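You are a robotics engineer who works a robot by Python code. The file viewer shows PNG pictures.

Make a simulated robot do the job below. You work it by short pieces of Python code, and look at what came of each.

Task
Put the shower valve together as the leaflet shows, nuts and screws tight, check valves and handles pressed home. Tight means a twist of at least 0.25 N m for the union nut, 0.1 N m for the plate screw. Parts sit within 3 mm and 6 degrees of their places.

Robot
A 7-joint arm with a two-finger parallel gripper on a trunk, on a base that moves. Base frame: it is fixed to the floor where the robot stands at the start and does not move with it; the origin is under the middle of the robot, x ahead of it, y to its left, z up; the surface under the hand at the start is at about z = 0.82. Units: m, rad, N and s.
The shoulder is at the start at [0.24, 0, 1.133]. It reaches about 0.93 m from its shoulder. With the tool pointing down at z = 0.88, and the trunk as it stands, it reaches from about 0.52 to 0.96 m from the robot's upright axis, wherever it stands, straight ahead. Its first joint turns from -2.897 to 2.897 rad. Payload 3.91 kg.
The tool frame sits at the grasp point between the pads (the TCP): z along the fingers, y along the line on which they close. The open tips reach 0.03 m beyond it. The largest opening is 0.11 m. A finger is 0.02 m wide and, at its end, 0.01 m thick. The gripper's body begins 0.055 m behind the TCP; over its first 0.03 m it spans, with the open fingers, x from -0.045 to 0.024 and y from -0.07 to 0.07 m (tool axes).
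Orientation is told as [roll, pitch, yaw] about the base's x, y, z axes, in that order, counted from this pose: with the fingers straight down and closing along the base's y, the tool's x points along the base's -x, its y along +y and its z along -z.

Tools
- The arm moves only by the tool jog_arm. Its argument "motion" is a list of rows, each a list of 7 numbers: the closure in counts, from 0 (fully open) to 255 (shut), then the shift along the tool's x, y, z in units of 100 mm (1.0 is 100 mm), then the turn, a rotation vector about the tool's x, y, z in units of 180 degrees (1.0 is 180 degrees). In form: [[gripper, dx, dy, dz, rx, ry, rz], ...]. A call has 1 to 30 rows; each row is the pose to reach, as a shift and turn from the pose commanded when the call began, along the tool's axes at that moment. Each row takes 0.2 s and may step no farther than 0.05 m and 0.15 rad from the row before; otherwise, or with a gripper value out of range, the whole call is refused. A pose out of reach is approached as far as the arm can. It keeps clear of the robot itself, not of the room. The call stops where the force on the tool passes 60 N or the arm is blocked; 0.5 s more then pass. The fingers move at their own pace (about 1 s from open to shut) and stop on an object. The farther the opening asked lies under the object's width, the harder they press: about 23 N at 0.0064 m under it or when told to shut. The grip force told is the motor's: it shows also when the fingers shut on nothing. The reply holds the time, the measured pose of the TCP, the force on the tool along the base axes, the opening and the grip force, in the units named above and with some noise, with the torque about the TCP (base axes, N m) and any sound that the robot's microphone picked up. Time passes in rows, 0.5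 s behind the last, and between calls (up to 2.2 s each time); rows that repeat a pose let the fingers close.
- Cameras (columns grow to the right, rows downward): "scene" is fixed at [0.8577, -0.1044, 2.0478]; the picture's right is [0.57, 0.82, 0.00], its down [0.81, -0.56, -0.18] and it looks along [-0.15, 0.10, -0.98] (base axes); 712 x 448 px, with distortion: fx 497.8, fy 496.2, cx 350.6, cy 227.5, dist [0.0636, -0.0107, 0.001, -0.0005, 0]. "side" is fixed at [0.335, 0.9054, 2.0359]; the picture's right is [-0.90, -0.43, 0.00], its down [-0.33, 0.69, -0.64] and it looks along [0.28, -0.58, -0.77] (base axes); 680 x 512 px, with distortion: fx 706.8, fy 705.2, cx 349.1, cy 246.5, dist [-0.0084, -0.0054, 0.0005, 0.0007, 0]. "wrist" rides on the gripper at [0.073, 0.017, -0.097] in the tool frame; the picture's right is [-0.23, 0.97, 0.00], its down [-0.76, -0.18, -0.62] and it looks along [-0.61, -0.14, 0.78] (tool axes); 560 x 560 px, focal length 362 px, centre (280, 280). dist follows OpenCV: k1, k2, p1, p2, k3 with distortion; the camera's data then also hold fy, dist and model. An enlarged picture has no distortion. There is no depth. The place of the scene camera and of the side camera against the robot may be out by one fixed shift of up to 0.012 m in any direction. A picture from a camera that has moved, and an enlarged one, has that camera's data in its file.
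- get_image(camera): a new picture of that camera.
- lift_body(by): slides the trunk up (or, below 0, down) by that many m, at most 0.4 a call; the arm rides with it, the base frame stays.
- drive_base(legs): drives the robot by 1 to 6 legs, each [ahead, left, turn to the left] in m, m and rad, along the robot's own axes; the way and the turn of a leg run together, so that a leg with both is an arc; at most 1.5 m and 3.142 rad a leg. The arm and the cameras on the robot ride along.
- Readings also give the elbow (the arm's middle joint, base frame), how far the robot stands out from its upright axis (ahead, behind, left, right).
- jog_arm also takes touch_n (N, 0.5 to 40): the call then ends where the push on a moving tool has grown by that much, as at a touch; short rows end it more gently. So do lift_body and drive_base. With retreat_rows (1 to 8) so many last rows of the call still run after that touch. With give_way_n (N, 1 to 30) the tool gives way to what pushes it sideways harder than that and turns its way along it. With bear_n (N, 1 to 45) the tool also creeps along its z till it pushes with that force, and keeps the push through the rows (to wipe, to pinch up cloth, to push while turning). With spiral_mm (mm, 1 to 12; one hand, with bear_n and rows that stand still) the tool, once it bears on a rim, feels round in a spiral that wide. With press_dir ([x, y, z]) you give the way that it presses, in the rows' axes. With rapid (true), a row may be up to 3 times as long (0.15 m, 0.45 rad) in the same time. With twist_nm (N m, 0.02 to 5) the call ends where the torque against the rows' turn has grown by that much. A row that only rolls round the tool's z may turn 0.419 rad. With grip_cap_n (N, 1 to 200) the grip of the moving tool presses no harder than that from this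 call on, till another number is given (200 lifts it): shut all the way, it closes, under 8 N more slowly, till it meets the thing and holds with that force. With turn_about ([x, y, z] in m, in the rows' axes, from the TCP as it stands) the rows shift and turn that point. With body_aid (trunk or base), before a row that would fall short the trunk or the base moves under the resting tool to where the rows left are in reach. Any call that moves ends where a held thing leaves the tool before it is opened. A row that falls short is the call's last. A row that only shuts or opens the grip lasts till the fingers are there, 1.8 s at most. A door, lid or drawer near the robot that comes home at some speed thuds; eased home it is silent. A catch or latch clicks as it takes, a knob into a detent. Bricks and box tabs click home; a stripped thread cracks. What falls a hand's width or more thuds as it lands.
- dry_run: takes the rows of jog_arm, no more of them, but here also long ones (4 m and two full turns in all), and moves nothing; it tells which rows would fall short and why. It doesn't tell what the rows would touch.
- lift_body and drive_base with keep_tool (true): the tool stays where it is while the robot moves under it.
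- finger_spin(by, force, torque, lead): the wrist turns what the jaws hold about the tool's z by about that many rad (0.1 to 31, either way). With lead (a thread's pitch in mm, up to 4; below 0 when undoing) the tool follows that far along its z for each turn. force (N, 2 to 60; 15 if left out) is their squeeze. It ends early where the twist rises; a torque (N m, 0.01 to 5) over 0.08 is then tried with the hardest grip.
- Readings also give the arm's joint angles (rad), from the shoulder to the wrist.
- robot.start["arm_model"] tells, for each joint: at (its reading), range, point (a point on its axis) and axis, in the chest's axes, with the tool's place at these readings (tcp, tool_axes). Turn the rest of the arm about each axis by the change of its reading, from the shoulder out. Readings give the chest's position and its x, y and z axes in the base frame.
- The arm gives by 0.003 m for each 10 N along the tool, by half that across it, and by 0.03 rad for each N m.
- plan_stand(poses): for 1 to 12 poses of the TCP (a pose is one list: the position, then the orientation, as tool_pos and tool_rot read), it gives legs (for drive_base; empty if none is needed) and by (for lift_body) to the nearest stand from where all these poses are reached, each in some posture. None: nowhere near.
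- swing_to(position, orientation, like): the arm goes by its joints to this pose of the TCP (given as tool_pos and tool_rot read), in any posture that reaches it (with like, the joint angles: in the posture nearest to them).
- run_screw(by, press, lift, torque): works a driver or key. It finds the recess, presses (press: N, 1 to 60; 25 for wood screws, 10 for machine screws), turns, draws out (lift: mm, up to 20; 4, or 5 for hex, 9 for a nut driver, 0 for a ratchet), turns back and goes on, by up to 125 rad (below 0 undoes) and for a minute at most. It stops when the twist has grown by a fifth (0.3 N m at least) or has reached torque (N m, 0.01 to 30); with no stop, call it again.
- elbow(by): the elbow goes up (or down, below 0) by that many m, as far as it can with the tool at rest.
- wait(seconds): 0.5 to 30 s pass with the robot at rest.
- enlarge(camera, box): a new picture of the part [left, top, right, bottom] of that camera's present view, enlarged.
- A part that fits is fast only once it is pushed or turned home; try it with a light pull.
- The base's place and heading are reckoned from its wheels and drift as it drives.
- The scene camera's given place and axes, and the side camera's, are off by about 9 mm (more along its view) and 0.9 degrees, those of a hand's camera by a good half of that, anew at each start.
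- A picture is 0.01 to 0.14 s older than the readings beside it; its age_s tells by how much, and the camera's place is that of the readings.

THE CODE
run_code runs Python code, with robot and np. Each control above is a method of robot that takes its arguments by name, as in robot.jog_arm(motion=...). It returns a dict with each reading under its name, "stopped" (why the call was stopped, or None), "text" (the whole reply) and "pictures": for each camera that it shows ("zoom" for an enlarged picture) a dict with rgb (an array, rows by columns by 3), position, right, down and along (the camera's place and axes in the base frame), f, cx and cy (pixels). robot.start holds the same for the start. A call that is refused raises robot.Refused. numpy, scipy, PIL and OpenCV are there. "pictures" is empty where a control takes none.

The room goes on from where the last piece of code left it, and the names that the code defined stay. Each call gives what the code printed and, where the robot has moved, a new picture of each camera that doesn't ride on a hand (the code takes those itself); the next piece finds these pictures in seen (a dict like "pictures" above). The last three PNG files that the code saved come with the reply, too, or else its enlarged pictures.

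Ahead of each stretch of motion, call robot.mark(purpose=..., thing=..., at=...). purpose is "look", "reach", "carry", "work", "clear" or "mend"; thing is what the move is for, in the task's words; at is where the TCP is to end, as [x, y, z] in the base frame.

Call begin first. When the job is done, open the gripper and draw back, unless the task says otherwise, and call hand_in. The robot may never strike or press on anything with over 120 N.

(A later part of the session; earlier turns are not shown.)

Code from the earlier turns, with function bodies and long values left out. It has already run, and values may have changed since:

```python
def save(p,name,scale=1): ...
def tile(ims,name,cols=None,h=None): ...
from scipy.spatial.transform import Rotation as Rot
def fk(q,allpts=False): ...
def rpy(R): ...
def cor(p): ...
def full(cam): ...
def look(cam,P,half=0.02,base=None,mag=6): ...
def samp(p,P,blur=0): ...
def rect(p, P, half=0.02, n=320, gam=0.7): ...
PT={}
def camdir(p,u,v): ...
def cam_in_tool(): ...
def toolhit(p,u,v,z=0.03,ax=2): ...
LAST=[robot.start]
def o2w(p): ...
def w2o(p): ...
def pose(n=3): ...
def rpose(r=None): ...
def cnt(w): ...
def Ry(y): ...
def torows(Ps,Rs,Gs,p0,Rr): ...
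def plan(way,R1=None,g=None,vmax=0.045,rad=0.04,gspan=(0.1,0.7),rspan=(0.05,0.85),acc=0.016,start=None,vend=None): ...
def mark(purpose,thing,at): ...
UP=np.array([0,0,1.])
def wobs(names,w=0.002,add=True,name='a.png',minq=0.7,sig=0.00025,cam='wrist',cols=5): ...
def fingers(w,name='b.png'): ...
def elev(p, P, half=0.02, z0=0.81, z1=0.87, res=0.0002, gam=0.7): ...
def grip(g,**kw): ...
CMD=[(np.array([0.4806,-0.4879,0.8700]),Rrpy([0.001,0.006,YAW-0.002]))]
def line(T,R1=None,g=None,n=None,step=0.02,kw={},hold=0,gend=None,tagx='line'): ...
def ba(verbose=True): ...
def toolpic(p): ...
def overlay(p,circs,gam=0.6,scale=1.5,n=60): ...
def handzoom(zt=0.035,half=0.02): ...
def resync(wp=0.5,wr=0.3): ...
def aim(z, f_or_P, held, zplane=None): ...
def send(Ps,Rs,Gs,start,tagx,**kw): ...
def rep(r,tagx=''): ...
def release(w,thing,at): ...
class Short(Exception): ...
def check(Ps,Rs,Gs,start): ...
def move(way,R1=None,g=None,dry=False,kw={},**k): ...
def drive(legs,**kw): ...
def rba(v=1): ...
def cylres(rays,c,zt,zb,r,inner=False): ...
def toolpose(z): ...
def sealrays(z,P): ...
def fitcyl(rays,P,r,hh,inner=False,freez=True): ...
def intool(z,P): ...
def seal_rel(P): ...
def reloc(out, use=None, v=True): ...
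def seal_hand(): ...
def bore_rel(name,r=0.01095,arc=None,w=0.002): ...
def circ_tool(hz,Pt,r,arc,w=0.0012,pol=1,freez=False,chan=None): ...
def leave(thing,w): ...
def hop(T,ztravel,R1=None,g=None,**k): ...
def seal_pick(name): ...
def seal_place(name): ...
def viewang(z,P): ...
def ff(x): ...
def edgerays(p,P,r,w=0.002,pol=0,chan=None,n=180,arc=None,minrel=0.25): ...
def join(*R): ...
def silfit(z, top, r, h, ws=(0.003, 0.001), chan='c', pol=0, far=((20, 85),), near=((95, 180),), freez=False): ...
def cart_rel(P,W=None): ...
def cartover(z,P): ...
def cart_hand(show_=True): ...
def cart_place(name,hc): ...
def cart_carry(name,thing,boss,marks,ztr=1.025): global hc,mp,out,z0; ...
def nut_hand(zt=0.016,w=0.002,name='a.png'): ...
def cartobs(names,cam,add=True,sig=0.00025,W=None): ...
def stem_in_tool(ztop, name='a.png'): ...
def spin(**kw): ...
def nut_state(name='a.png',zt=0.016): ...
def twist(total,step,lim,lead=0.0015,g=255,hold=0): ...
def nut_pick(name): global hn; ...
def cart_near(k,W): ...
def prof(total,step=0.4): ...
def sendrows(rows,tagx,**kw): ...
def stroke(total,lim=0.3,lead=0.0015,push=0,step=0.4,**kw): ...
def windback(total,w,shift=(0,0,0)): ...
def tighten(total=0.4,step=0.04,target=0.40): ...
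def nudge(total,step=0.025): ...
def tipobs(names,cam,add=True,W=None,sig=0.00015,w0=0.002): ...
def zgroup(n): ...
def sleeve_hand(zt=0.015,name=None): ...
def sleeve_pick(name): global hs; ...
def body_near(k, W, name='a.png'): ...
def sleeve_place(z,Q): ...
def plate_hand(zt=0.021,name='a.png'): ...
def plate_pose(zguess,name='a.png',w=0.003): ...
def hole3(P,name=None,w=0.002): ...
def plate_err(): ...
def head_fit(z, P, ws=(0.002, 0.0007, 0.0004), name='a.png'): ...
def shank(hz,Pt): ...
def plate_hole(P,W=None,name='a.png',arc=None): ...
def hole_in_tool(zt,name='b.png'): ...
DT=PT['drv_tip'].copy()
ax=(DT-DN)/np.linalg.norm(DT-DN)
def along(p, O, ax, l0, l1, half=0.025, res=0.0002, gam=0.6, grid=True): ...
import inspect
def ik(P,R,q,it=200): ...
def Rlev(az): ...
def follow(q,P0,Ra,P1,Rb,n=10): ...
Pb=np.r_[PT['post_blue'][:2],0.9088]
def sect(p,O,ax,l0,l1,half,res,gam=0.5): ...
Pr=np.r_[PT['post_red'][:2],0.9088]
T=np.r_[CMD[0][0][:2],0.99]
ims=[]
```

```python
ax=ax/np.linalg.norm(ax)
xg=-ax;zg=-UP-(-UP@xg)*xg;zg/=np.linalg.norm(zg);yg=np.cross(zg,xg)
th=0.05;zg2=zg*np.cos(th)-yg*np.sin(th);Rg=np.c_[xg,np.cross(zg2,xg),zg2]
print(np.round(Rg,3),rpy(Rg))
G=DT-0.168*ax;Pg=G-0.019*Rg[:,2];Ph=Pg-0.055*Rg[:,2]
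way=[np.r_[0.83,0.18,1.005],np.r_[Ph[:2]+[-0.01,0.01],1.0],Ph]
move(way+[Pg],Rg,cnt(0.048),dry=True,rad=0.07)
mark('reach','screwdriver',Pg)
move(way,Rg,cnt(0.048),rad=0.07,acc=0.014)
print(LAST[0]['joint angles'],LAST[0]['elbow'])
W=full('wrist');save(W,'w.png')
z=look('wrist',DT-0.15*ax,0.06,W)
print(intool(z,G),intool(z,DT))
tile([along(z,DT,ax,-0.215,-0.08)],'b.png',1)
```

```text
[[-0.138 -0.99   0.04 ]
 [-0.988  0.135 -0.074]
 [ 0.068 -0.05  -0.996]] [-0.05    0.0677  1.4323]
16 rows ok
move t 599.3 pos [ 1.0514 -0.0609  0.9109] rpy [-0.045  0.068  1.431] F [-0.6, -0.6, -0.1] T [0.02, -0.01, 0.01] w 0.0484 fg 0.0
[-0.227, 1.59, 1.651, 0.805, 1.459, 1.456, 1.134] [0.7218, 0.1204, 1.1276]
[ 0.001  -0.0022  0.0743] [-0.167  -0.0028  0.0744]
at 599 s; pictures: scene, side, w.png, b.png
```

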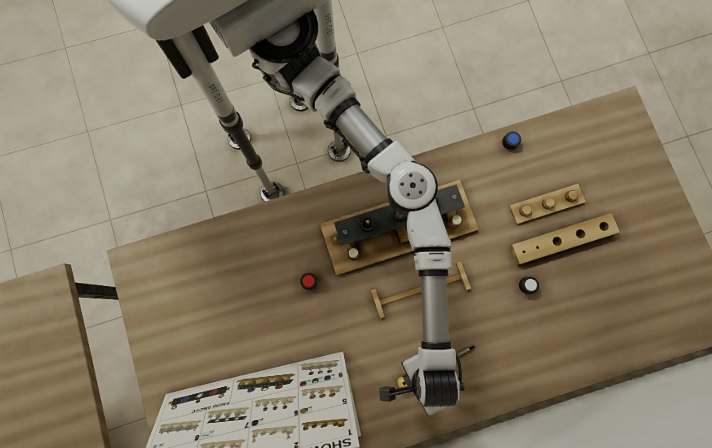

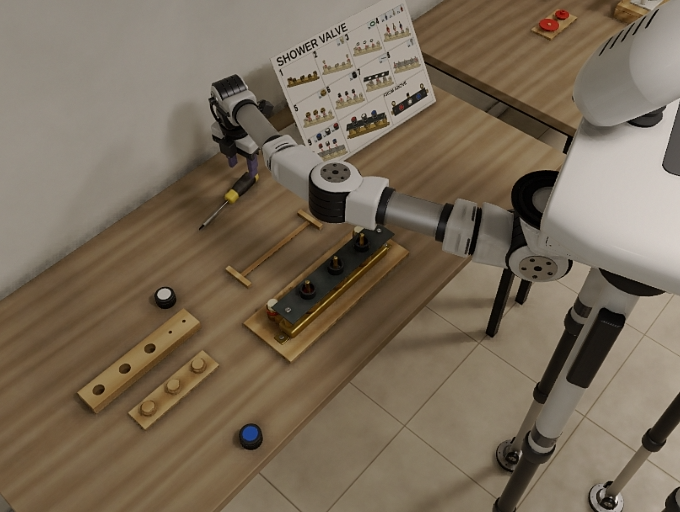

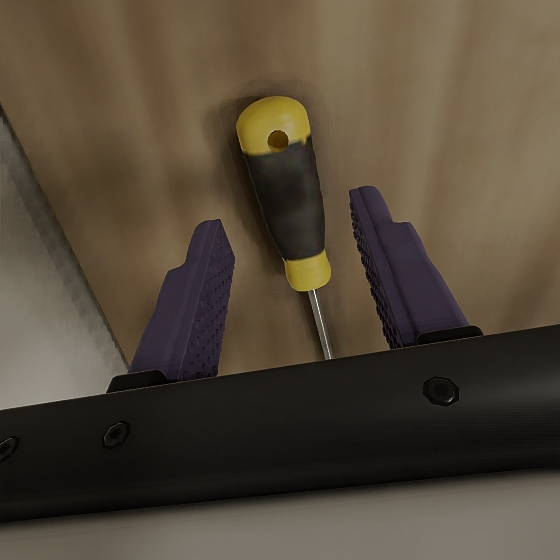

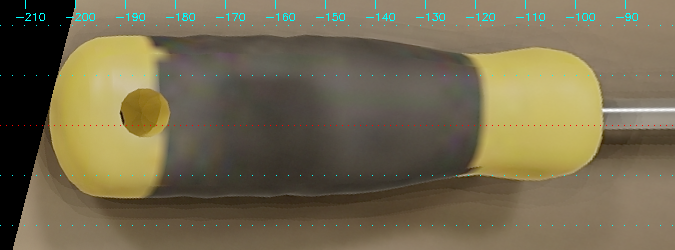

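```python
line(Pg,step=0.013,gend=255)
DRV_PICK=(CMD[0][0].copy(),CMD[0][1].copy());DRV_MEAS=rpose()
print(LAST[0]['joint angles'])
W=full('wrist');save(W,'w.png')
zd=look('side',DT-ax*0.1,0.13);zs=look('scene',DT-ax*0.05,0.08)
tile([along(zs,DT,ax,-0.215,0.01),along(zd,DT,ax,-0.215,0.01)],'b.png',1)
```

```text
line t 601.7 pos [ 1.0525 -0.0667  0.8555] rpy [-0.045  0.068  1.431] F [0.8, -0.1, -0.6] T [-0.01, -0.02, -0.02] w 0.0324 fg 22.9
[-0.194, 1.515, 1.679, 0.749, 1.485, 1.386, 1.157]
at 602 s; pictures: scene, side, w.png, b.png
```

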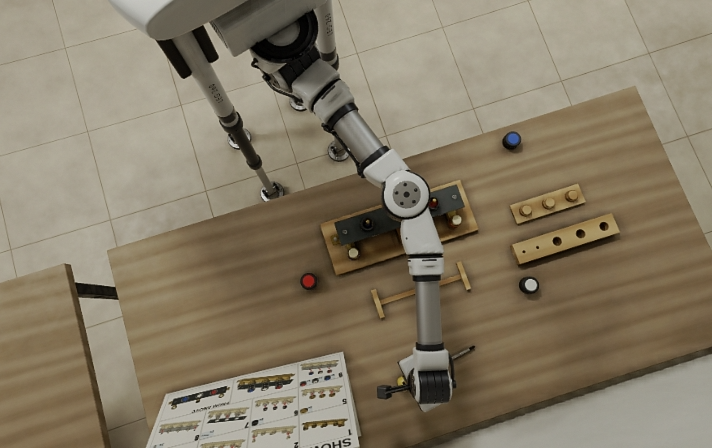

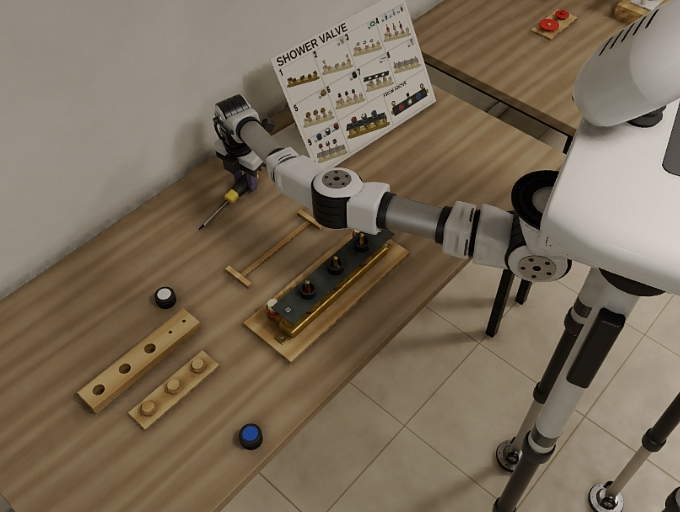

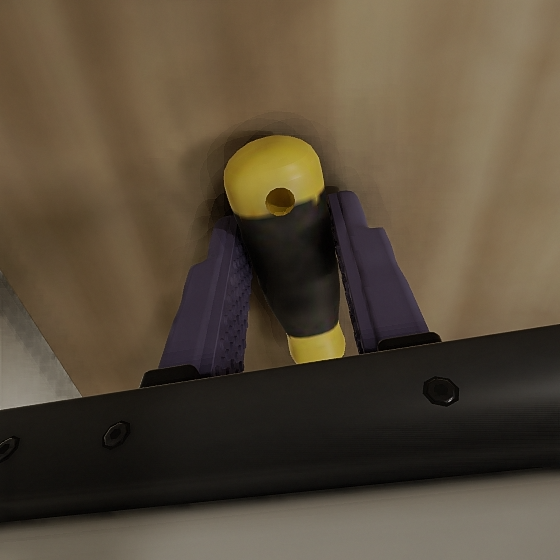

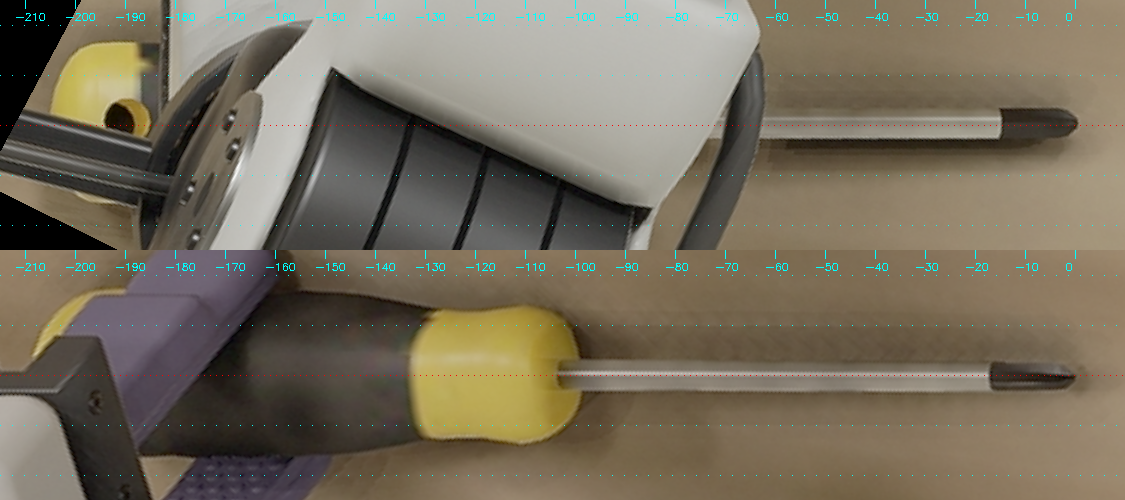

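```python
TIP=np.array([-0.168,0,0.019])
def tipplan(way,R1,start=None,**k):
    p0,Ra=start or CMD[0]
    Ts,Rs,Gs,_,_=plan(way,R1,None,start=(p0+Ra@TIP,Ra),**k)
    Ps=[t-R@TIP for t,R in zip(Ts,Rs)]
    return Ts,Ps,Rs,Gs
def tipinfo(Ts,Ps,Rs,start=None):
    p0,Ra=start or CMD[0]
    print(len(Ps),'rows; max step',np.round(np.linalg.norm(np.diff(np.r_[[p0],Ps],axis=0),axis=1).max(),4))
    for t,p,R in zip(Ts,Ps,Rs): print(np.round(t,3),np.round(p,3),'wrist',np.round(p-0.205*R[:,2],3))
AZR=-0.56
way=[DT+[-0.01,0.005,0.10],np.r_[Pr[:2],0.975],Pr+UP*0.012]
Ts,Ps,Rs,Gs=tipplan(way,Rlev(AZR),vmax=0.034,acc=0.012,rad=0.06,rspan=(0.08,0.85))
tipinfo(Ts,Ps,Rs)
try: check(Ps,Rs,Gs,CMD[0]);print('ok')
except Short as e: print(e)
# with the later twist, and on to the blue screw
P2=list(Ps[::2])+[Ps[-1]];R2=list(Rs[::2])+[Rs[-1]]
for az in np.linspace(AZR,-1.5,4): R2.append(Rlev(az));P2.append(Pr-UP*0.003-R2[-1]@TIP)
R2.append(Rlev(-1.5));P2.append(Pr+UP*0.06-R2[-1]@TIP)
R2.append(Rlev(-2.2));P2.append(Pb+UP*0.06-R2[-1]@TIP)
for az in np.linspace(-2.2,-2.9,8): R2.append(Rlev(az));P2.append(Pb-UP*0.003-R2[-1]@TIP)
print(len(P2),robot.dry_run(motion=torows(P2,R2,[255]*len(P2),*CMD[0]))['text'])
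```

```text
21 rows; max step 0.0423
[1.077 0.1   0.833] [ 1.053 -0.065  0.863] wrist [ 1.045 -0.05   1.067]
[1.075 0.1   0.849] [ 1.051 -0.064  0.879] wrist [ 1.043 -0.049  1.084]
[1.072 0.102 0.875] [ 1.053 -0.062  0.913] wrist [ 1.039 -0.036  1.116]
[1.064 0.106 0.899] [ 1.053 -0.054  0.954] wrist [ 1.028 -0.008  1.153]
[1.049 0.113 0.919] [ 1.045 -0.04   0.99 ] wrist [1.007 0.024 1.181]
[1.028 0.123 0.93 ] [ 1.03  -0.022  1.018] wrist [0.979 0.059 1.199]
[1.005 0.134 0.936] [ 1.012 -0.     1.038] wrist [0.947 0.096 1.207]
[0.982 0.145 0.939] [0.992 0.023 1.056] wrist [0.912 0.132 1.21 ]
[0.958 0.156 0.943] [0.97  0.048 1.072] wrist [0.877 0.166 1.211]
[0.935 0.167 0.947] [0.947 0.074 1.087] wrist [0.84  0.2   1.208]
[0.911 0.178 0.951] [0.922 0.101 1.101] wrist [0.802 0.232 1.203]
[0.888 0.189 0.954] [0.896 0.129 1.112] wrist [0.763 0.261 1.194]
[0.865 0.2   0.958] [0.869 0.158 1.122] wrist [0.723 0.288 1.183]
[0.841 0.212 0.962] [0.84  0.187 1.129] wrist [0.684 0.313 1.17 ]
[0.818 0.223 0.966] [0.81  0.215 1.135] wrist [0.644 0.334 1.155]
[0.795 0.234 0.968] [0.779 0.244 1.136] wrist [0.605 0.353 1.136]
[0.773 0.244 0.961] [0.757 0.254 1.129] wrist [0.583 0.363 1.129]
[0.763 0.249 0.946] [0.747 0.259 1.114] wrist [0.573 0.368 1.114]
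[0.761 0.25  0.932] [0.745 0.26  1.1  ] wrist [0.572 0.369 1.1  ]
[0.761 0.25  0.924] [0.745 0.26  1.092] wrist [0.572 0.369 1.092]
[0.761 0.25  0.921] [0.745 0.26  1.089] wrist [0.572 0.369 1.089]
ok
26 every row is in reach
at 602 s; pictures: scene, side
```

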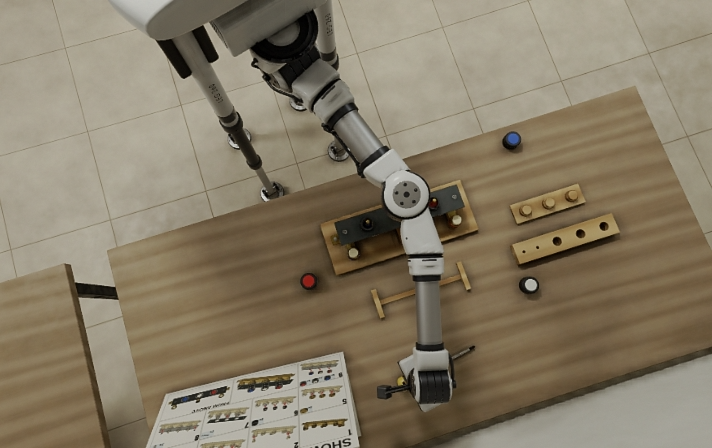

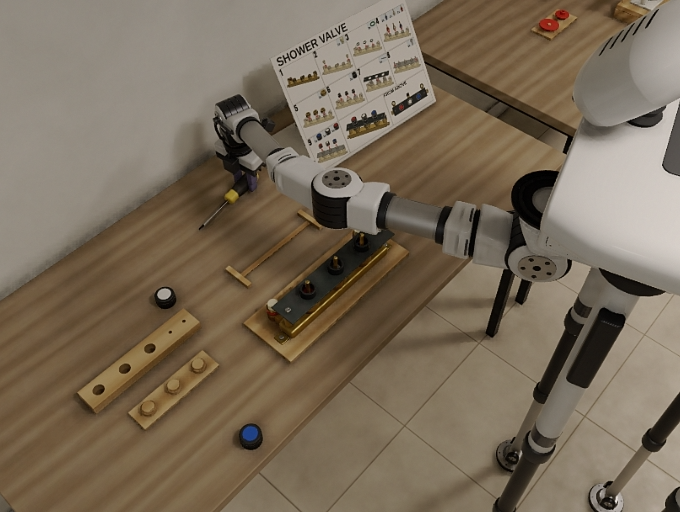

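```python
q=np.array(LAST[0]['joint angles']);CH=np.array(LAST[0]['chest position'])
for p,R in zip(Ps,Rs):
    q,e=ik(p,R,q);print(np.round(q,2),np.round(fk(q,True)[2][3]+CH,3))
```

```text
[-0.2   1.52  1.68  0.76  1.48  1.39  1.15] [0.722 0.111 1.104]
[-0.21  1.55  1.67  0.79  1.48  1.41  1.14] [0.722 0.116 1.113]
[-0.26  1.59  1.63  0.85  1.45  1.41  1.09] [0.72  0.134 1.127]
[-0.36  1.62  1.57  0.96  1.42  1.37  1.01] [0.712 0.168 1.141]
[-0.48  1.64  1.51  1.11  1.39  1.31  0.92] [0.698 0.209 1.15 ]
[-0.61  1.63  1.46  1.28  1.38  1.24  0.82] [0.677 0.253 1.151]
[-0.75  1.61  1.41  1.43  1.37  1.16  0.74] [0.65  0.294 1.146]
[-0.88  1.58  1.36  1.57  1.38  1.08  0.66] [0.619 0.33  1.136]
[-1.01  1.54  1.32  1.7   1.38  1.01  0.6 ] [0.585 0.361 1.122]
[-1.13  1.49  1.29  1.81  1.39  0.94  0.54] [0.547 0.386 1.105]
[-1.25  1.43  1.26  1.91  1.39  0.88  0.5 ] [0.507 0.404 1.084]
[-1.37  1.36  1.24  2.01  1.39  0.82  0.47] [0.465 0.416 1.059]
[-1.5   1.28  1.22  2.09  1.38  0.78  0.45] [0.422 0.419 1.031]
[-1.62  1.19  1.21  2.16  1.36  0.74  0.44] [0.381 0.414 1.001]
[-1.74  1.09  1.2   2.22  1.33  0.72  0.45] [0.341 0.4   0.968]
[-1.87  0.98  1.21  2.27  1.29  0.71  0.46] [0.306 0.377 0.934]
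[-1.94  0.94  1.21  2.29  1.24  0.77  0.52] [0.288 0.364 0.921]
[-1.99  0.89  1.24  2.29  1.22  0.8   0.57] [0.278 0.35  0.906]
[-2.01  0.85  1.27  2.29  1.23  0.82  0.6 ] [0.275 0.34  0.895]
[-2.03  0.83  1.29  2.29  1.23  0.83  0.63] [0.273 0.335 0.89 ]
[-2.03  0.83  1.3   2.29  1.23  0.83  0.63] [0.273 0.333 0.888]
at 602 s; pictures: none, as the robot has not moved
```

```python
mark('carry','screwdriver',Ps[-1])
r=send(Ps,Rs,Gs,CMD[0],'carry');print(r['joint angles'],r['elbow'],r['chest position'])
def tipnow(): p,R=CMD[0];return p+R@TIP
def tipviews(P,name='b.png'):
    ims=[];zz={}
    for cam in ['scene','side']:
        z=look(cam,P+UP*0.02,0.02);zz[cam]=z;ims.append(z['rgb'])
    tile(ims,name,2,480);return zz
zz=tipviews(tipnow())
tile([elev(zz[c],Pr,0.02,0.895,0.965,0.0001,0.6) for c in zz],'c.png',2)
save(full('wrist'),'w.png')
```

```text
carry t 606.4 pos [0.7459 0.2592 1.0881] rpy [ 0.624  1.566 -3.078] F [-0.7, -0.1, -1.2] T [0.06, 0.04, -0.02] w 0.0324 fg 23.2
[-2.023, 0.817, 1.274, 2.292, 1.246, 0.85, 0.613] [0.2759, 0.3329, 0.8809] [0.2645, 0.0744, 1.1216]
at 606 s; pictures: scene, side, b.png, c.png, w.png
```

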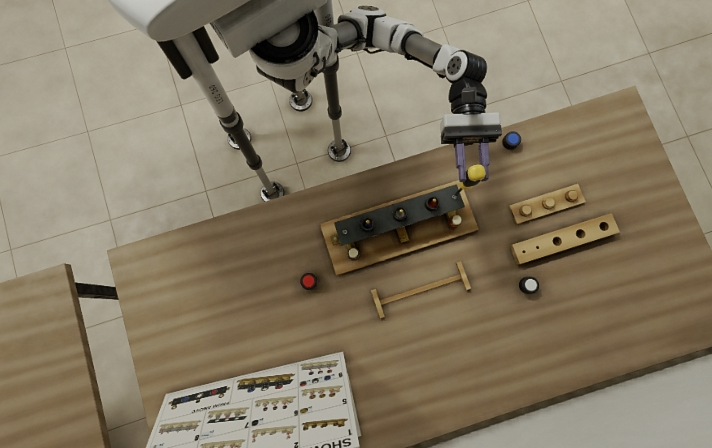

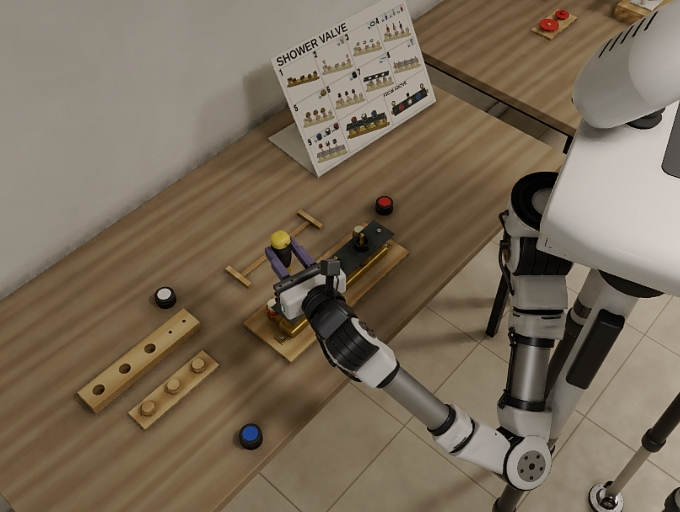

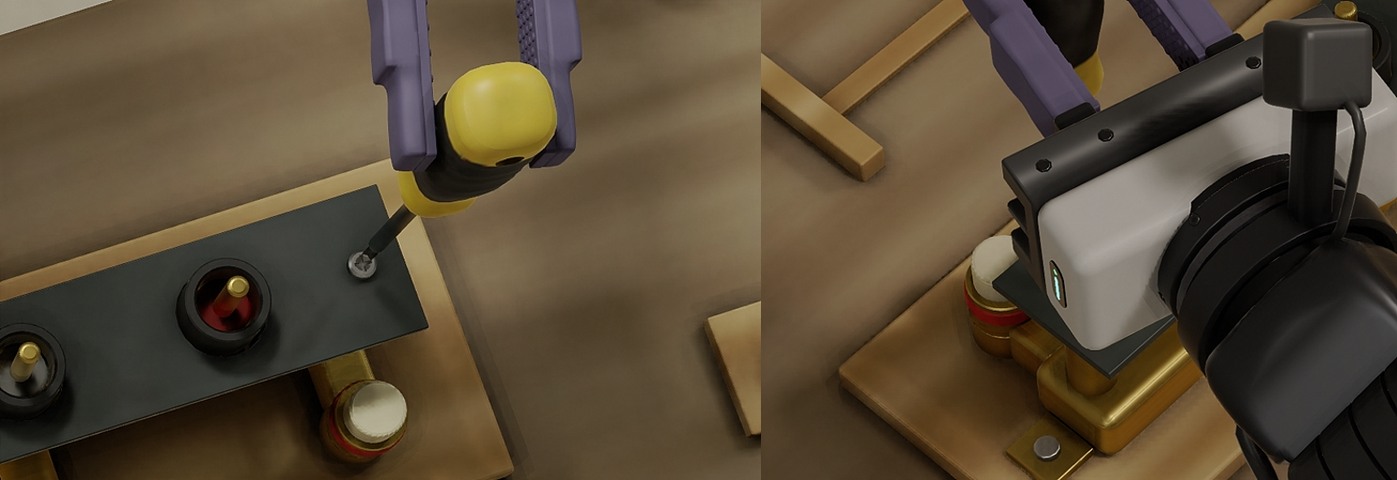

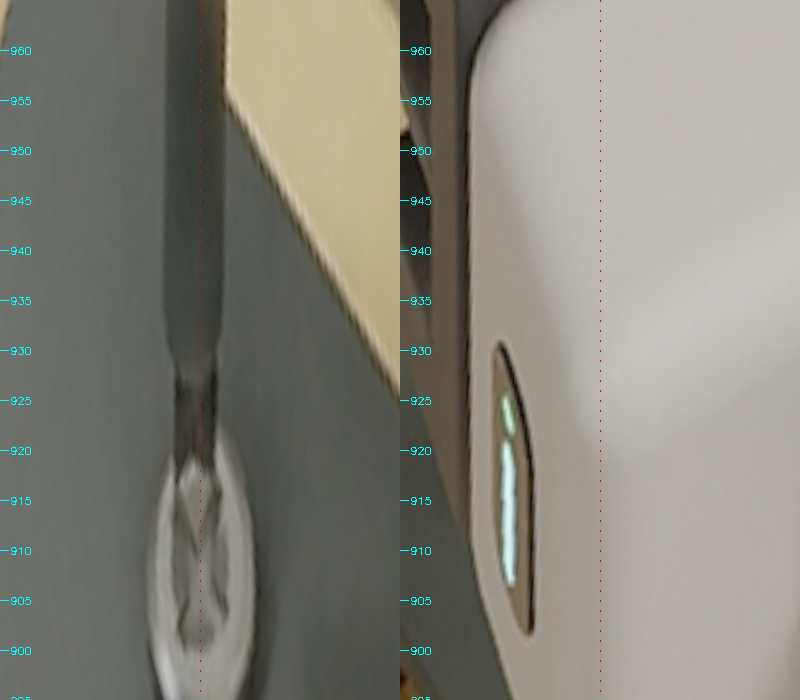

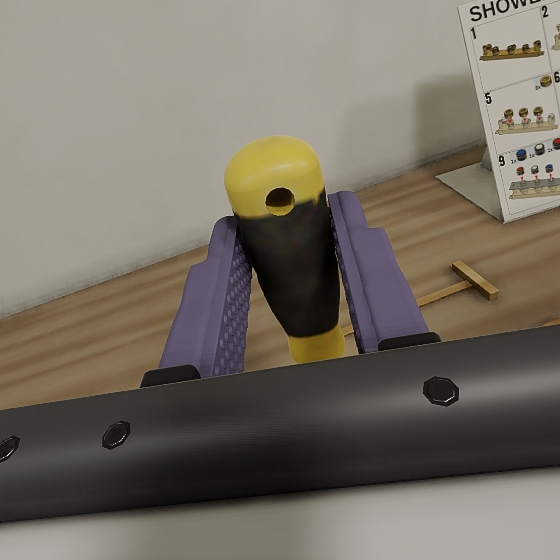

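```python
F0=robot.wait(seconds=0.5) if False else None
e=np.array([0.965,0.262,0])
T=CMD[0][0]+0.0006*e
mark('work','plate screw',T-UP*0.016)
Ps=[T-UP*d for d in [0.004,0.007,0.009,0.011,0.0125,0.014,0.0155,0.017,0.0185,0.02]]
r=send(Ps,[CMD[0][1]]*len(Ps),[255]*len(Ps),CMD[0],'down',touch_n=5)
p,R=rpose();print('tip meas',p+R@TIP,'cmd',tipnow())
zz=tipviews(tipnow())
tile([elev(zz['scene'],Pr,0.02,0.895,0.965,0.0001,0.6),rect(zz['scene'],Pr,0.014,700,0.6)],'c.png',2)
```

```text
down t 608.9 pos [0.7465 0.2599 1.0742] rpy [ 0.811  1.569 -2.89 ] F [0.0, -1.0, 1.1] T [-0.01, -0.09, 0.06] w 0.0324 fg 22.9
    ["stopped in row 10: the force on the tool changed by as much as was asked; the commanded pose now lies on the row's line, as far along as the tool got"]
tip meas [0.7623 0.2497 0.9062] cmd [0.762  0.2497 0.9062]
at 609 s; pictures: scene, side, b.png, c.png
```

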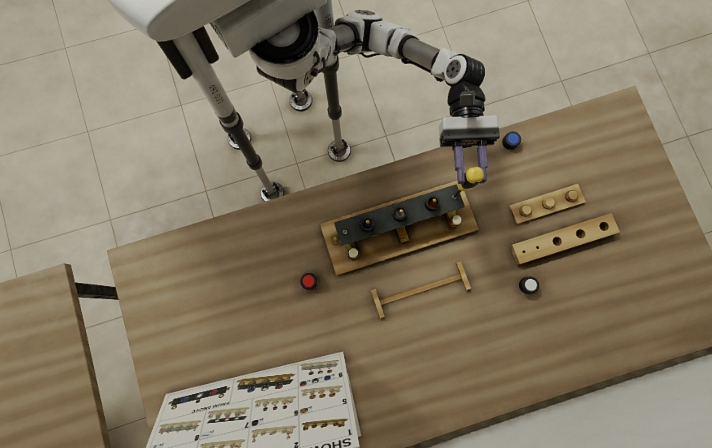

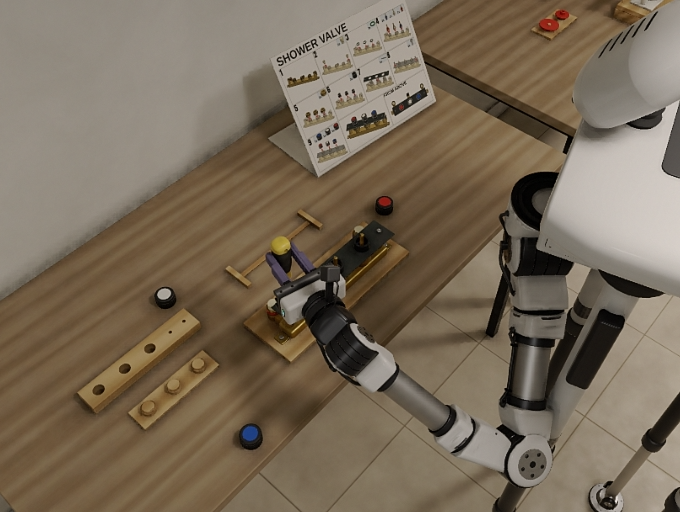

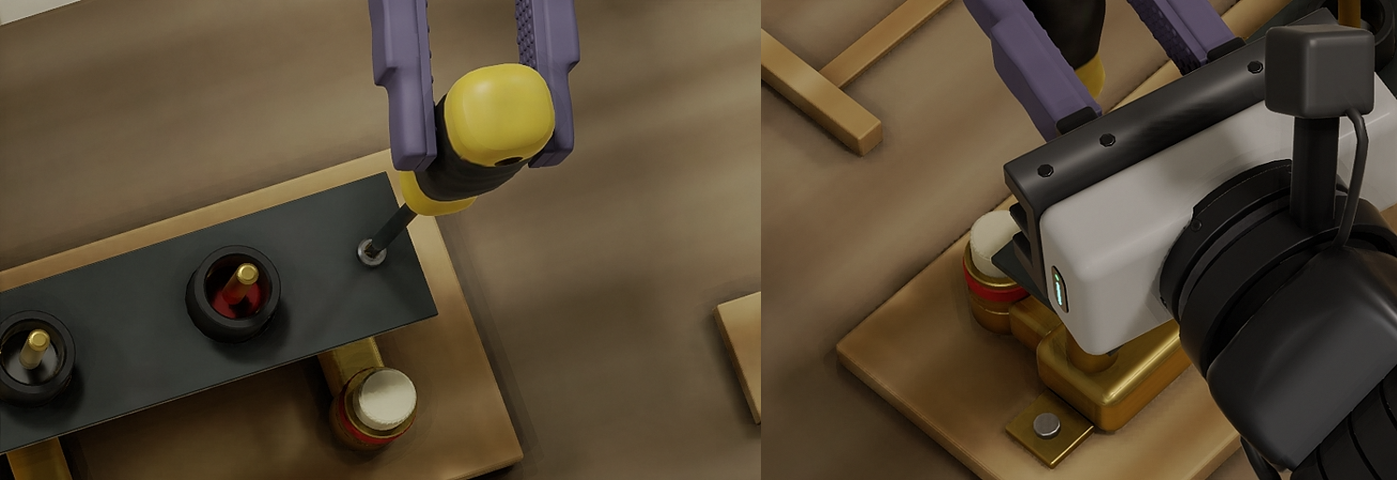

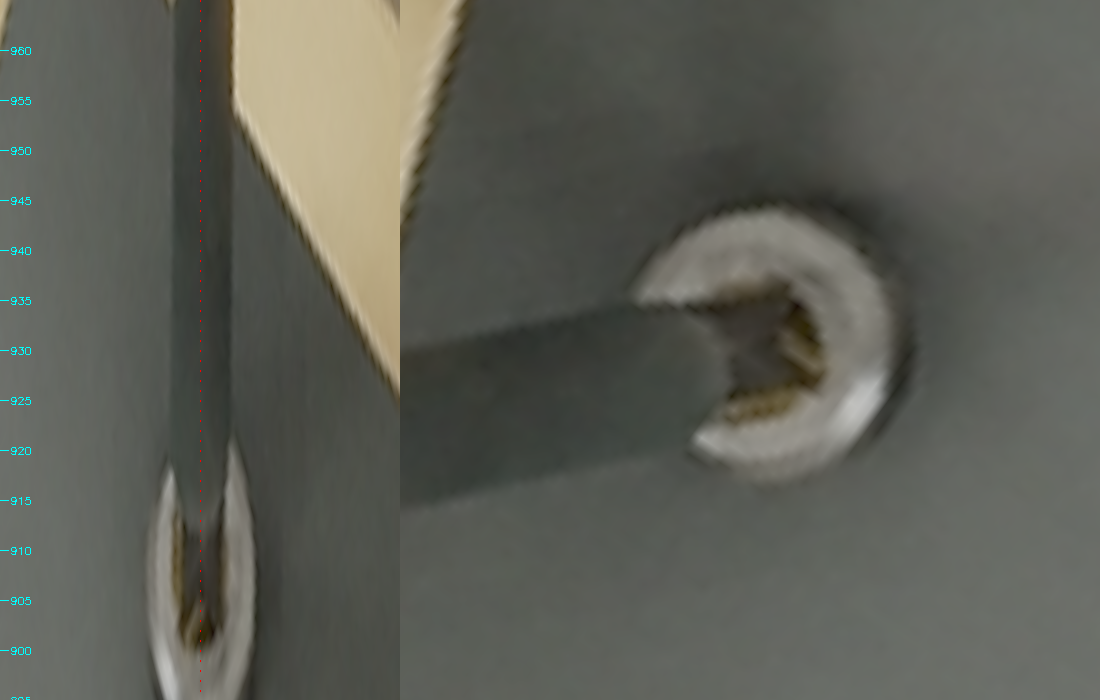

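```python
def azi(R): return float(np.arctan2(R[1,2],R[0,2]))
def axtorque(r=None):
    r=r or LAST[0];p,R=rpose(r);F=np.array(r['contact_force']);Tq=np.array(r['torque'])
    return float((Tq-np.cross(R@np.r_[0,0,TIP[2]],F))@R[:,0])
def twist(total,step,hold=0,dz=0,**kw):
    p0,Ra=CMD[0];t0=p0+Ra@TIP;n=max(1,int(round(abs(total)/step)))
    Rs=[Rot.from_rotvec(-UP*total*(k+1)/n).as_matrix()@Ra for k in range(n)]
    Ps=[t0+UP*dz*min(1,(k+1)/min(n,2))-R@TIP for k,R in enumerate(Rs)]
    Ps+=[Ps[-1]]*hold;Rs+=[Rs[-1]]*hold
    a0=azi(rpose()[1]);r=send(Ps,Rs,[255]*len(Ps),CMD[0],'twist',**kw)
    p,R=rpose();print('  az',round(azi(R),3),'turned',round(a0-azi(R),3),'tip',np.round(p+R@TIP,4),'twist',round(axtorque(),3),'q',r['joint angles'])
    return r
r=twist(0.5,0.025,bear_n=8,press_dir=[-1,0,0],twist_nm=0.16)
zz=tipviews(tipnow())
tile([rect(zz['scene'],Pr,0.014,560,0.6),full('wrist')['rgb']],'c.png',2)
```

```text
twist t 611.9 pos [0.7473 0.2629 1.0751] rpy [ 2.841  1.566 -1.032] F [0.0, -0.8, 0.3] T [-0.02, 0.1, 0.03] w 0.0324 fg 23.1
    ['stopped in row 9: the torque grew by the amount asked; the commanded pose is now the measured one']
  az -0.732 turned 0.172 tip [0.7618 0.2495 0.9072] twist 0.042 q [-1.946, 0.792, 1.225, 2.157, 1.058, 1.014, 0.805]
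at 612 s; pictures: scene, side, b.png, c.png
```

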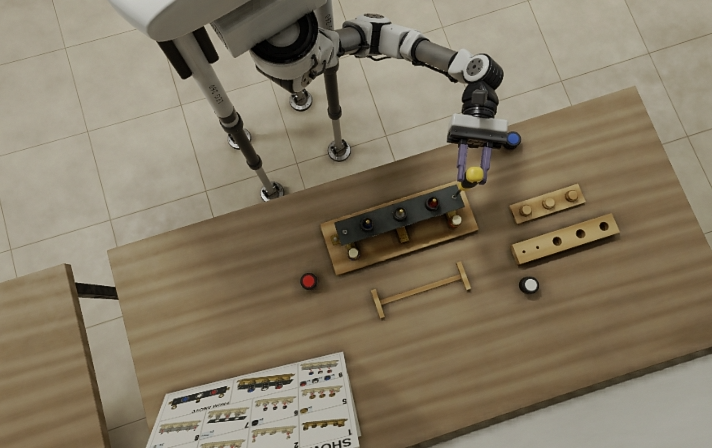

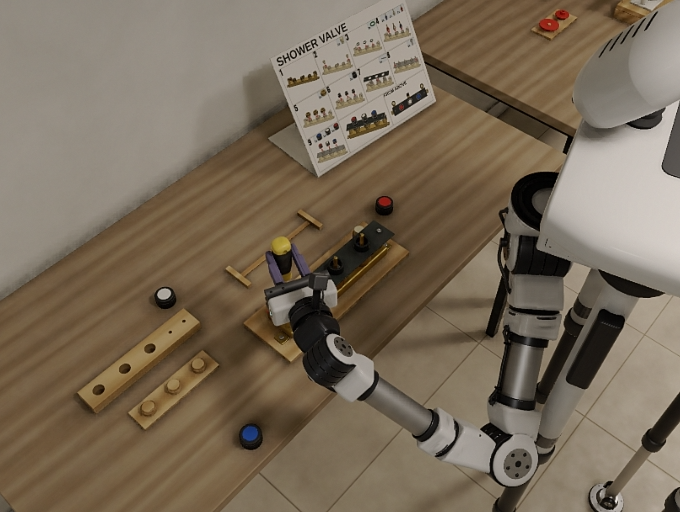

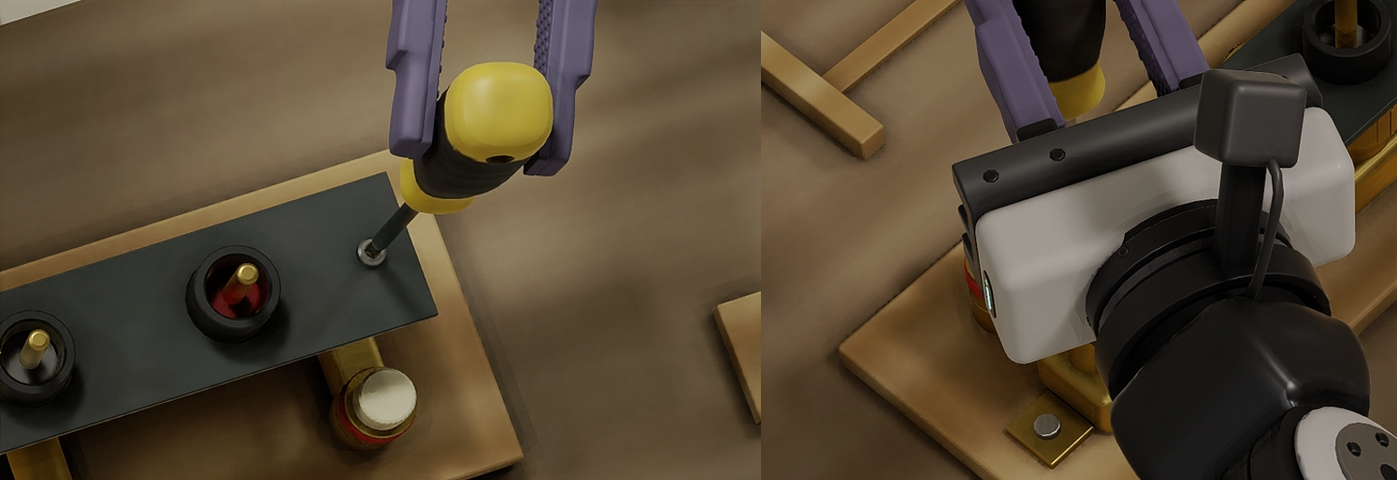

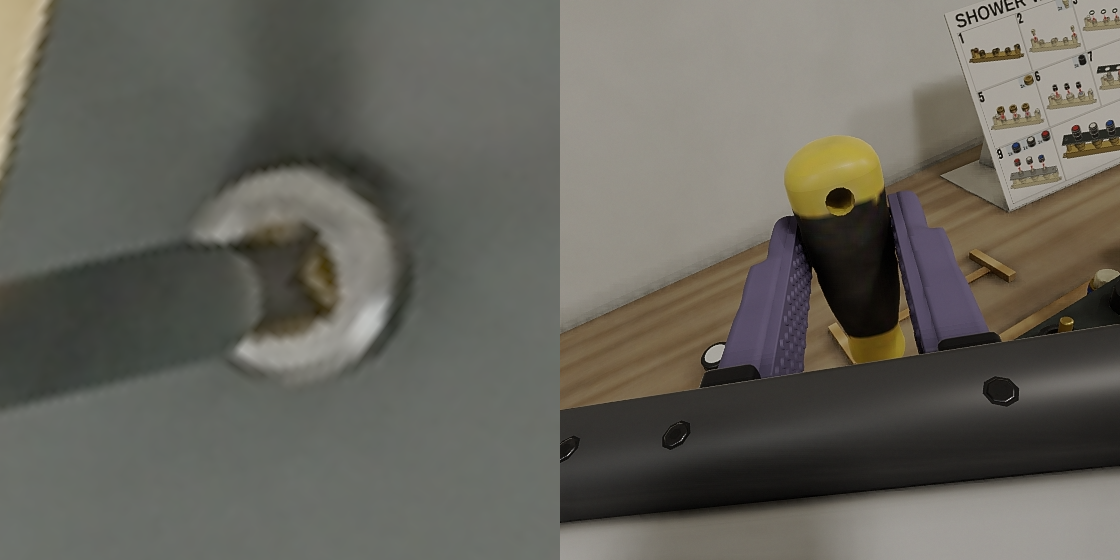

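```python
p0,Ra=CMD[0]
Rs=[Ra]*4+[Rot.from_rotvec(-UP*a).as_matrix()@Ra for a in [0.02,0.04,0.06,0.06,0.06]]
t0=p0+Ra@TIP;Ps=[t0-R@TIP for R in Rs]
r=send(Ps,Rs,[255]*len(Ps),CMD[0],'nudge',bear_n=8,press_dir=[-1,0,0])
p,R=rpose();print('  az',round(azi(R),3),'tip',np.round(p+R@TIP,4),'twist',round(axtorque(),3))
zz=tipviews(tipnow(),None) if False else None
z=look('scene',Pr+UP*0.02,0.02)
tile([rect(z,Pr,0.014,560,0.6),full('wrist')['rgb']],'c.png',2)
```

```text
nudge t 613.8 pos [0.748  0.2651 1.0739] rpy [ 2.554  1.563 -1.373] F [-0.5, 0.1, 7.9] T [-0.12, 0.04, 0.14] w 0.0324 fg 23.2
    ['mean force: [-0.35, -0.14, 6.4]']
  az -0.786 tip [0.7617 0.2503 0.9061] twist 0.147
at 614 s; pictures: scene, side, c.png
```

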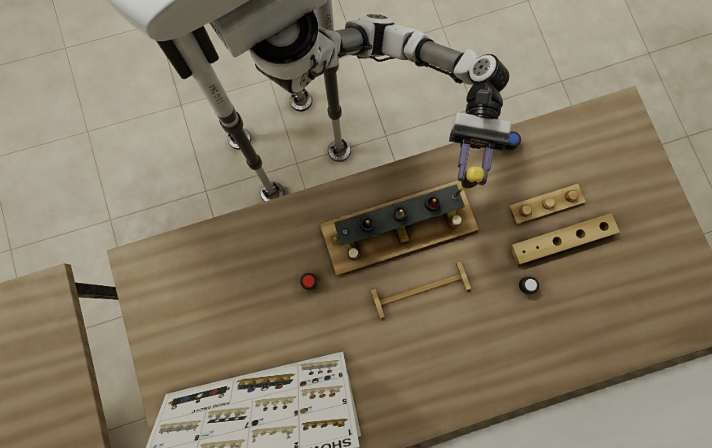

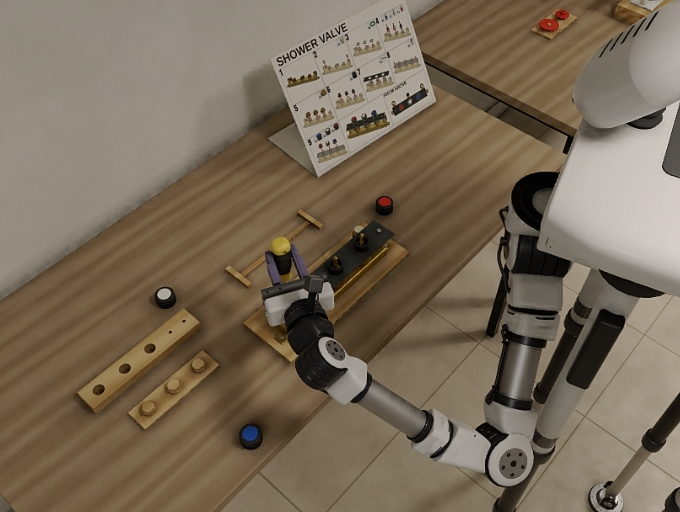

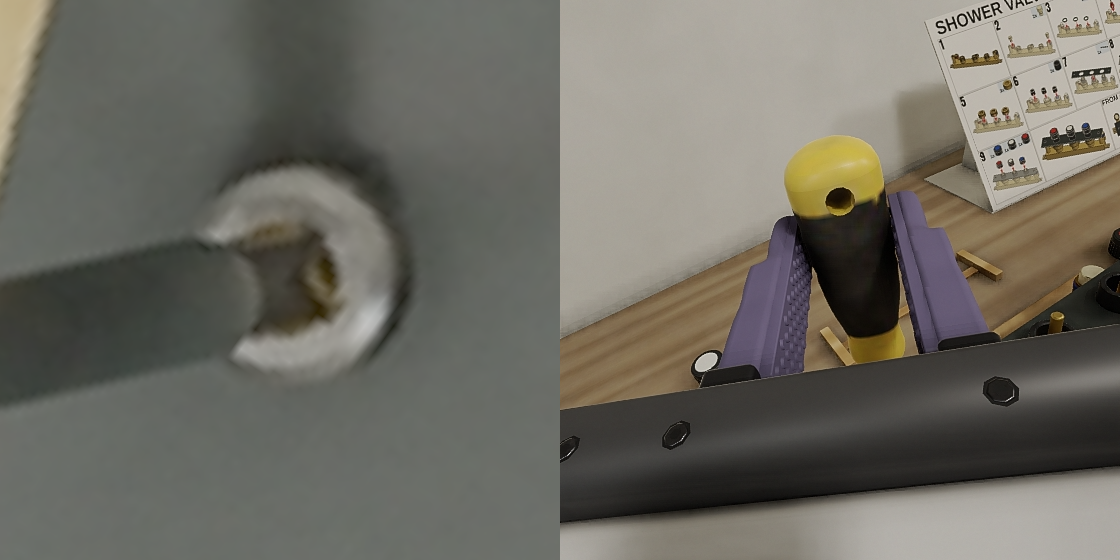

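```python
r=twist(0.12,0.03,hold=1,bear_n=9,press_dir=[-1,0,0])
z=look('scene',Pr+UP*0.02,0.02)
tile([rect(z,Pr,0.014,560,0.6),full('wrist')['rgb']],'c.png',2)
```

```text
twist t 615.3 pos [0.7501 0.2651 1.0734] rpy [ 2.887  1.561 -1.15 ] F [-0.6, 0.5, 7.6] T [0.0, 0.04, 0.21] w 0.0324 fg 23.2
  az -0.896 turned 0.11 tip [0.7626 0.2487 0.9056] twist 0.214 q [-1.847, 0.822, 1.166, 2.032, 0.911, 1.155, 0.913]
at 615 s; pictures: scene, side, c.png
```

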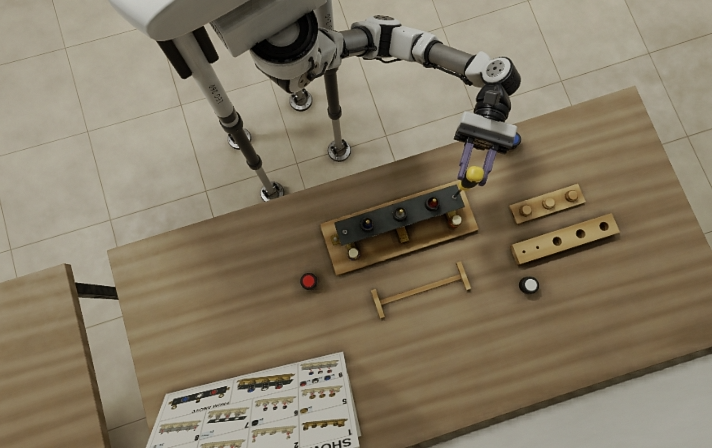

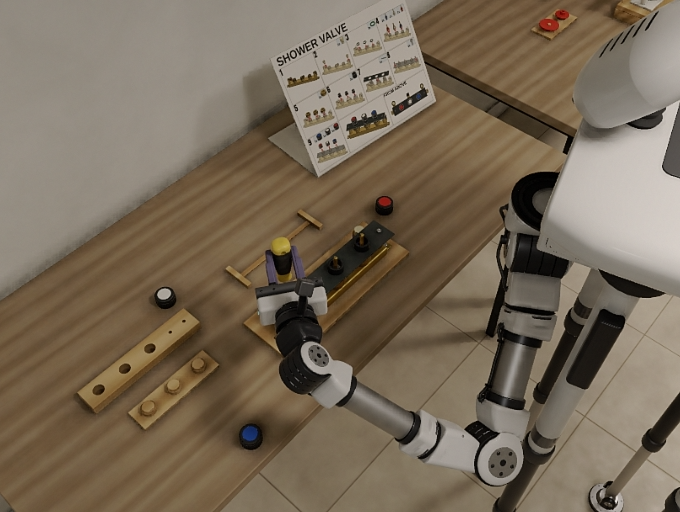

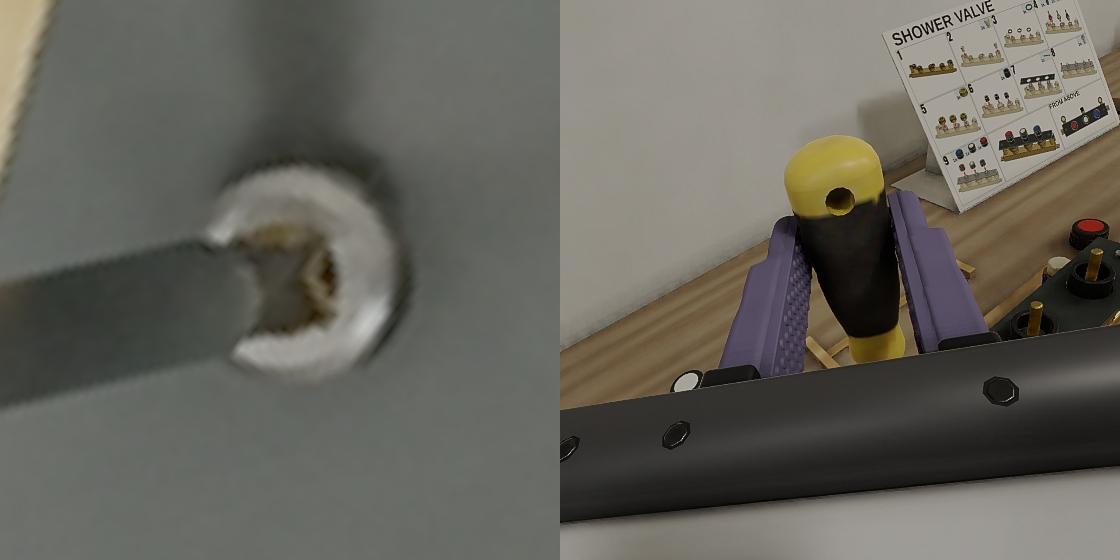

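```python
def segd(P,A,B):
    t=np.clip((P-A)@(B-A)/((B-A)@(B-A)),0,1);return np.linalg.norm(P-A-t*(B-A))
OBS=[np.r_[PT[k][:2],0.943] for k in['b_blue','b_mid','b_red']]+[np.r_[0.735,0.28,0.905],np.r_[PT['blueH'][:2],0.847]]
def armsim(Ps,Rs,q=None,every=1):
    global CH
    q=np.array(LAST[0]['joint angles']) if q is None else q;CH=np.array(LAST[0]['chest position'])
    for i,(p,R) in enumerate(zip(Ps,Rs)):
        q,e=ik(p,R,q);pts=fk(q,True)[2]+CH
        if i%every==0 or i==len(Ps)-1: print(i,np.round(q,2),'elbow',np.round(pts[3],3),'forearm to stems',np.round(min(min(segd(o,pts[3],pts[4]),segd(o,pts[4],pts[5])) for o in OBS),3))
    return q
AZB=-2.24
p0,Ra=CMD[0];t0=p0+Ra@TIP
Ru=Rot.from_rotvec(UP*0.03).as_matrix()@Ra
pre=([t0+UP*0.001-Ru@TIP,t0+UP*0.005-Ru@TIP],[Ru,Ru])
st=(pre[0][-1],Ru)
way=[np.r_[t0[:2],0.975],np.r_[Pb[:2],0.975],Pb+UP*0.010]
Ts,Ps,Rs,Gs=tipplan(way,Rlev(AZB),start=st,vmax=0.036,acc=0.012,rad=0.04,rspan=(0.08,0.88))
Ps=pre[0]+Ps;Rs=pre[1]+Rs
print(np.round(Ts,3))
print(min(np.linalg.norm(t-o) for t in Ts for o in OBS))
q=armsim(Ps,Rs,every=2)
R2=[Rlev(a) for a in np.arange(AZB,-2.75,-0.1)];P2=[Pb-UP*0.003-R@TIP for R in R2]
q=armsim(P2,R2,q)
```

```text
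[[ 0.763  0.249  0.918]
 [ 0.763  0.249  0.936]
 [ 0.761  0.242  0.962]
 [ 0.753  0.217  0.975]
 [ 0.745  0.189  0.975]
 [ 0.737  0.161  0.975]
 [ 0.729  0.133  0.975]
 [ 0.72   0.105  0.975]
 [ 0.712  0.077  0.975]
 [ 0.704  0.049  0.975]
 [ 0.696  0.021  0.975]
 [ 0.689 -0.001  0.964]
 [ 0.687 -0.009  0.945]
 [ 0.687 -0.01   0.93 ]
 [ 0.687 -0.01   0.922]
 [ 0.687 -0.01   0.919]]
0.03261430209280033
0 [-1.86  0.82  1.18  2.06  0.94  1.12  0.89] elbow [0.317 0.345 0.885] forearm to stems 0.248
2 [-1.84  0.84  1.16  2.06  0.93  1.11  0.87] elbow [0.319 0.351 0.892] forearm to stems 0.256
4 [-1.74  0.94  1.06  2.    0.81  1.16  0.85] elbow [0.342 0.376 0.923] forearm to stems 0.279
6 [-1.61  0.98  1.04  1.98  0.67  1.29  0.89] elbow [0.38  0.384 0.935] forearm to stems 0.257
8 [-1.48  0.99  1.05  1.97  0.57  1.39  0.92] elbow [0.422 0.382 0.94 ] forearm to stems 0.22
10 [-1.32  1.02  1.07  1.96  0.48  1.47  0.96] elbow [0.472 0.372 0.947] forearm to stems 0.182
12 [-1.13  1.05  1.1   1.93  0.41  1.54  0.99] elbow [0.529 0.351 0.957] forearm to stems 0.147
14 [-1.04  1.02  1.15  1.91  0.43  1.6   1.05] elbow [0.549 0.33  0.946] forearm to stems 0.109
16 [-1.06  0.98  1.19  1.91  0.47  1.62  1.07] elbow [0.542 0.326 0.933] forearm to stems 0.092
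17 [-1.06  0.98  1.2   1.91  0.47  1.63  1.08] elbow [0.541 0.326 0.932] forearm to stems 0.09
0 [-1.07  0.96  1.22  1.91  0.49  1.64  1.09] elbow [0.536 0.324 0.925] forearm to stems 0.081
1 [-1.01  0.98  1.21  1.85  0.45  1.71  1.11] elbow [0.554 0.317 0.933] forearm to stems 0.074
2 [-0.95  1.01  1.21  1.81  0.42  1.78  1.13] elbow [0.57  0.309 0.94 ] forearm to stems 0.068
3 [-0.89  1.03  1.21  1.76  0.38  1.85  1.15] elbow [0.586 0.299 0.947] forearm to stems 0.063
4 [-0.84  1.05  1.21  1.72  0.35  1.93  1.16] elbow [0.6   0.289 0.953] forearm to stems 0.058
5 [-0.78  1.07  1.21  1.68  0.32  1.99  1.16] elbow [0.614 0.278 0.96 ] forearm to stems 0.054
at 615 s; pictures: none, as the robot has not moved
```

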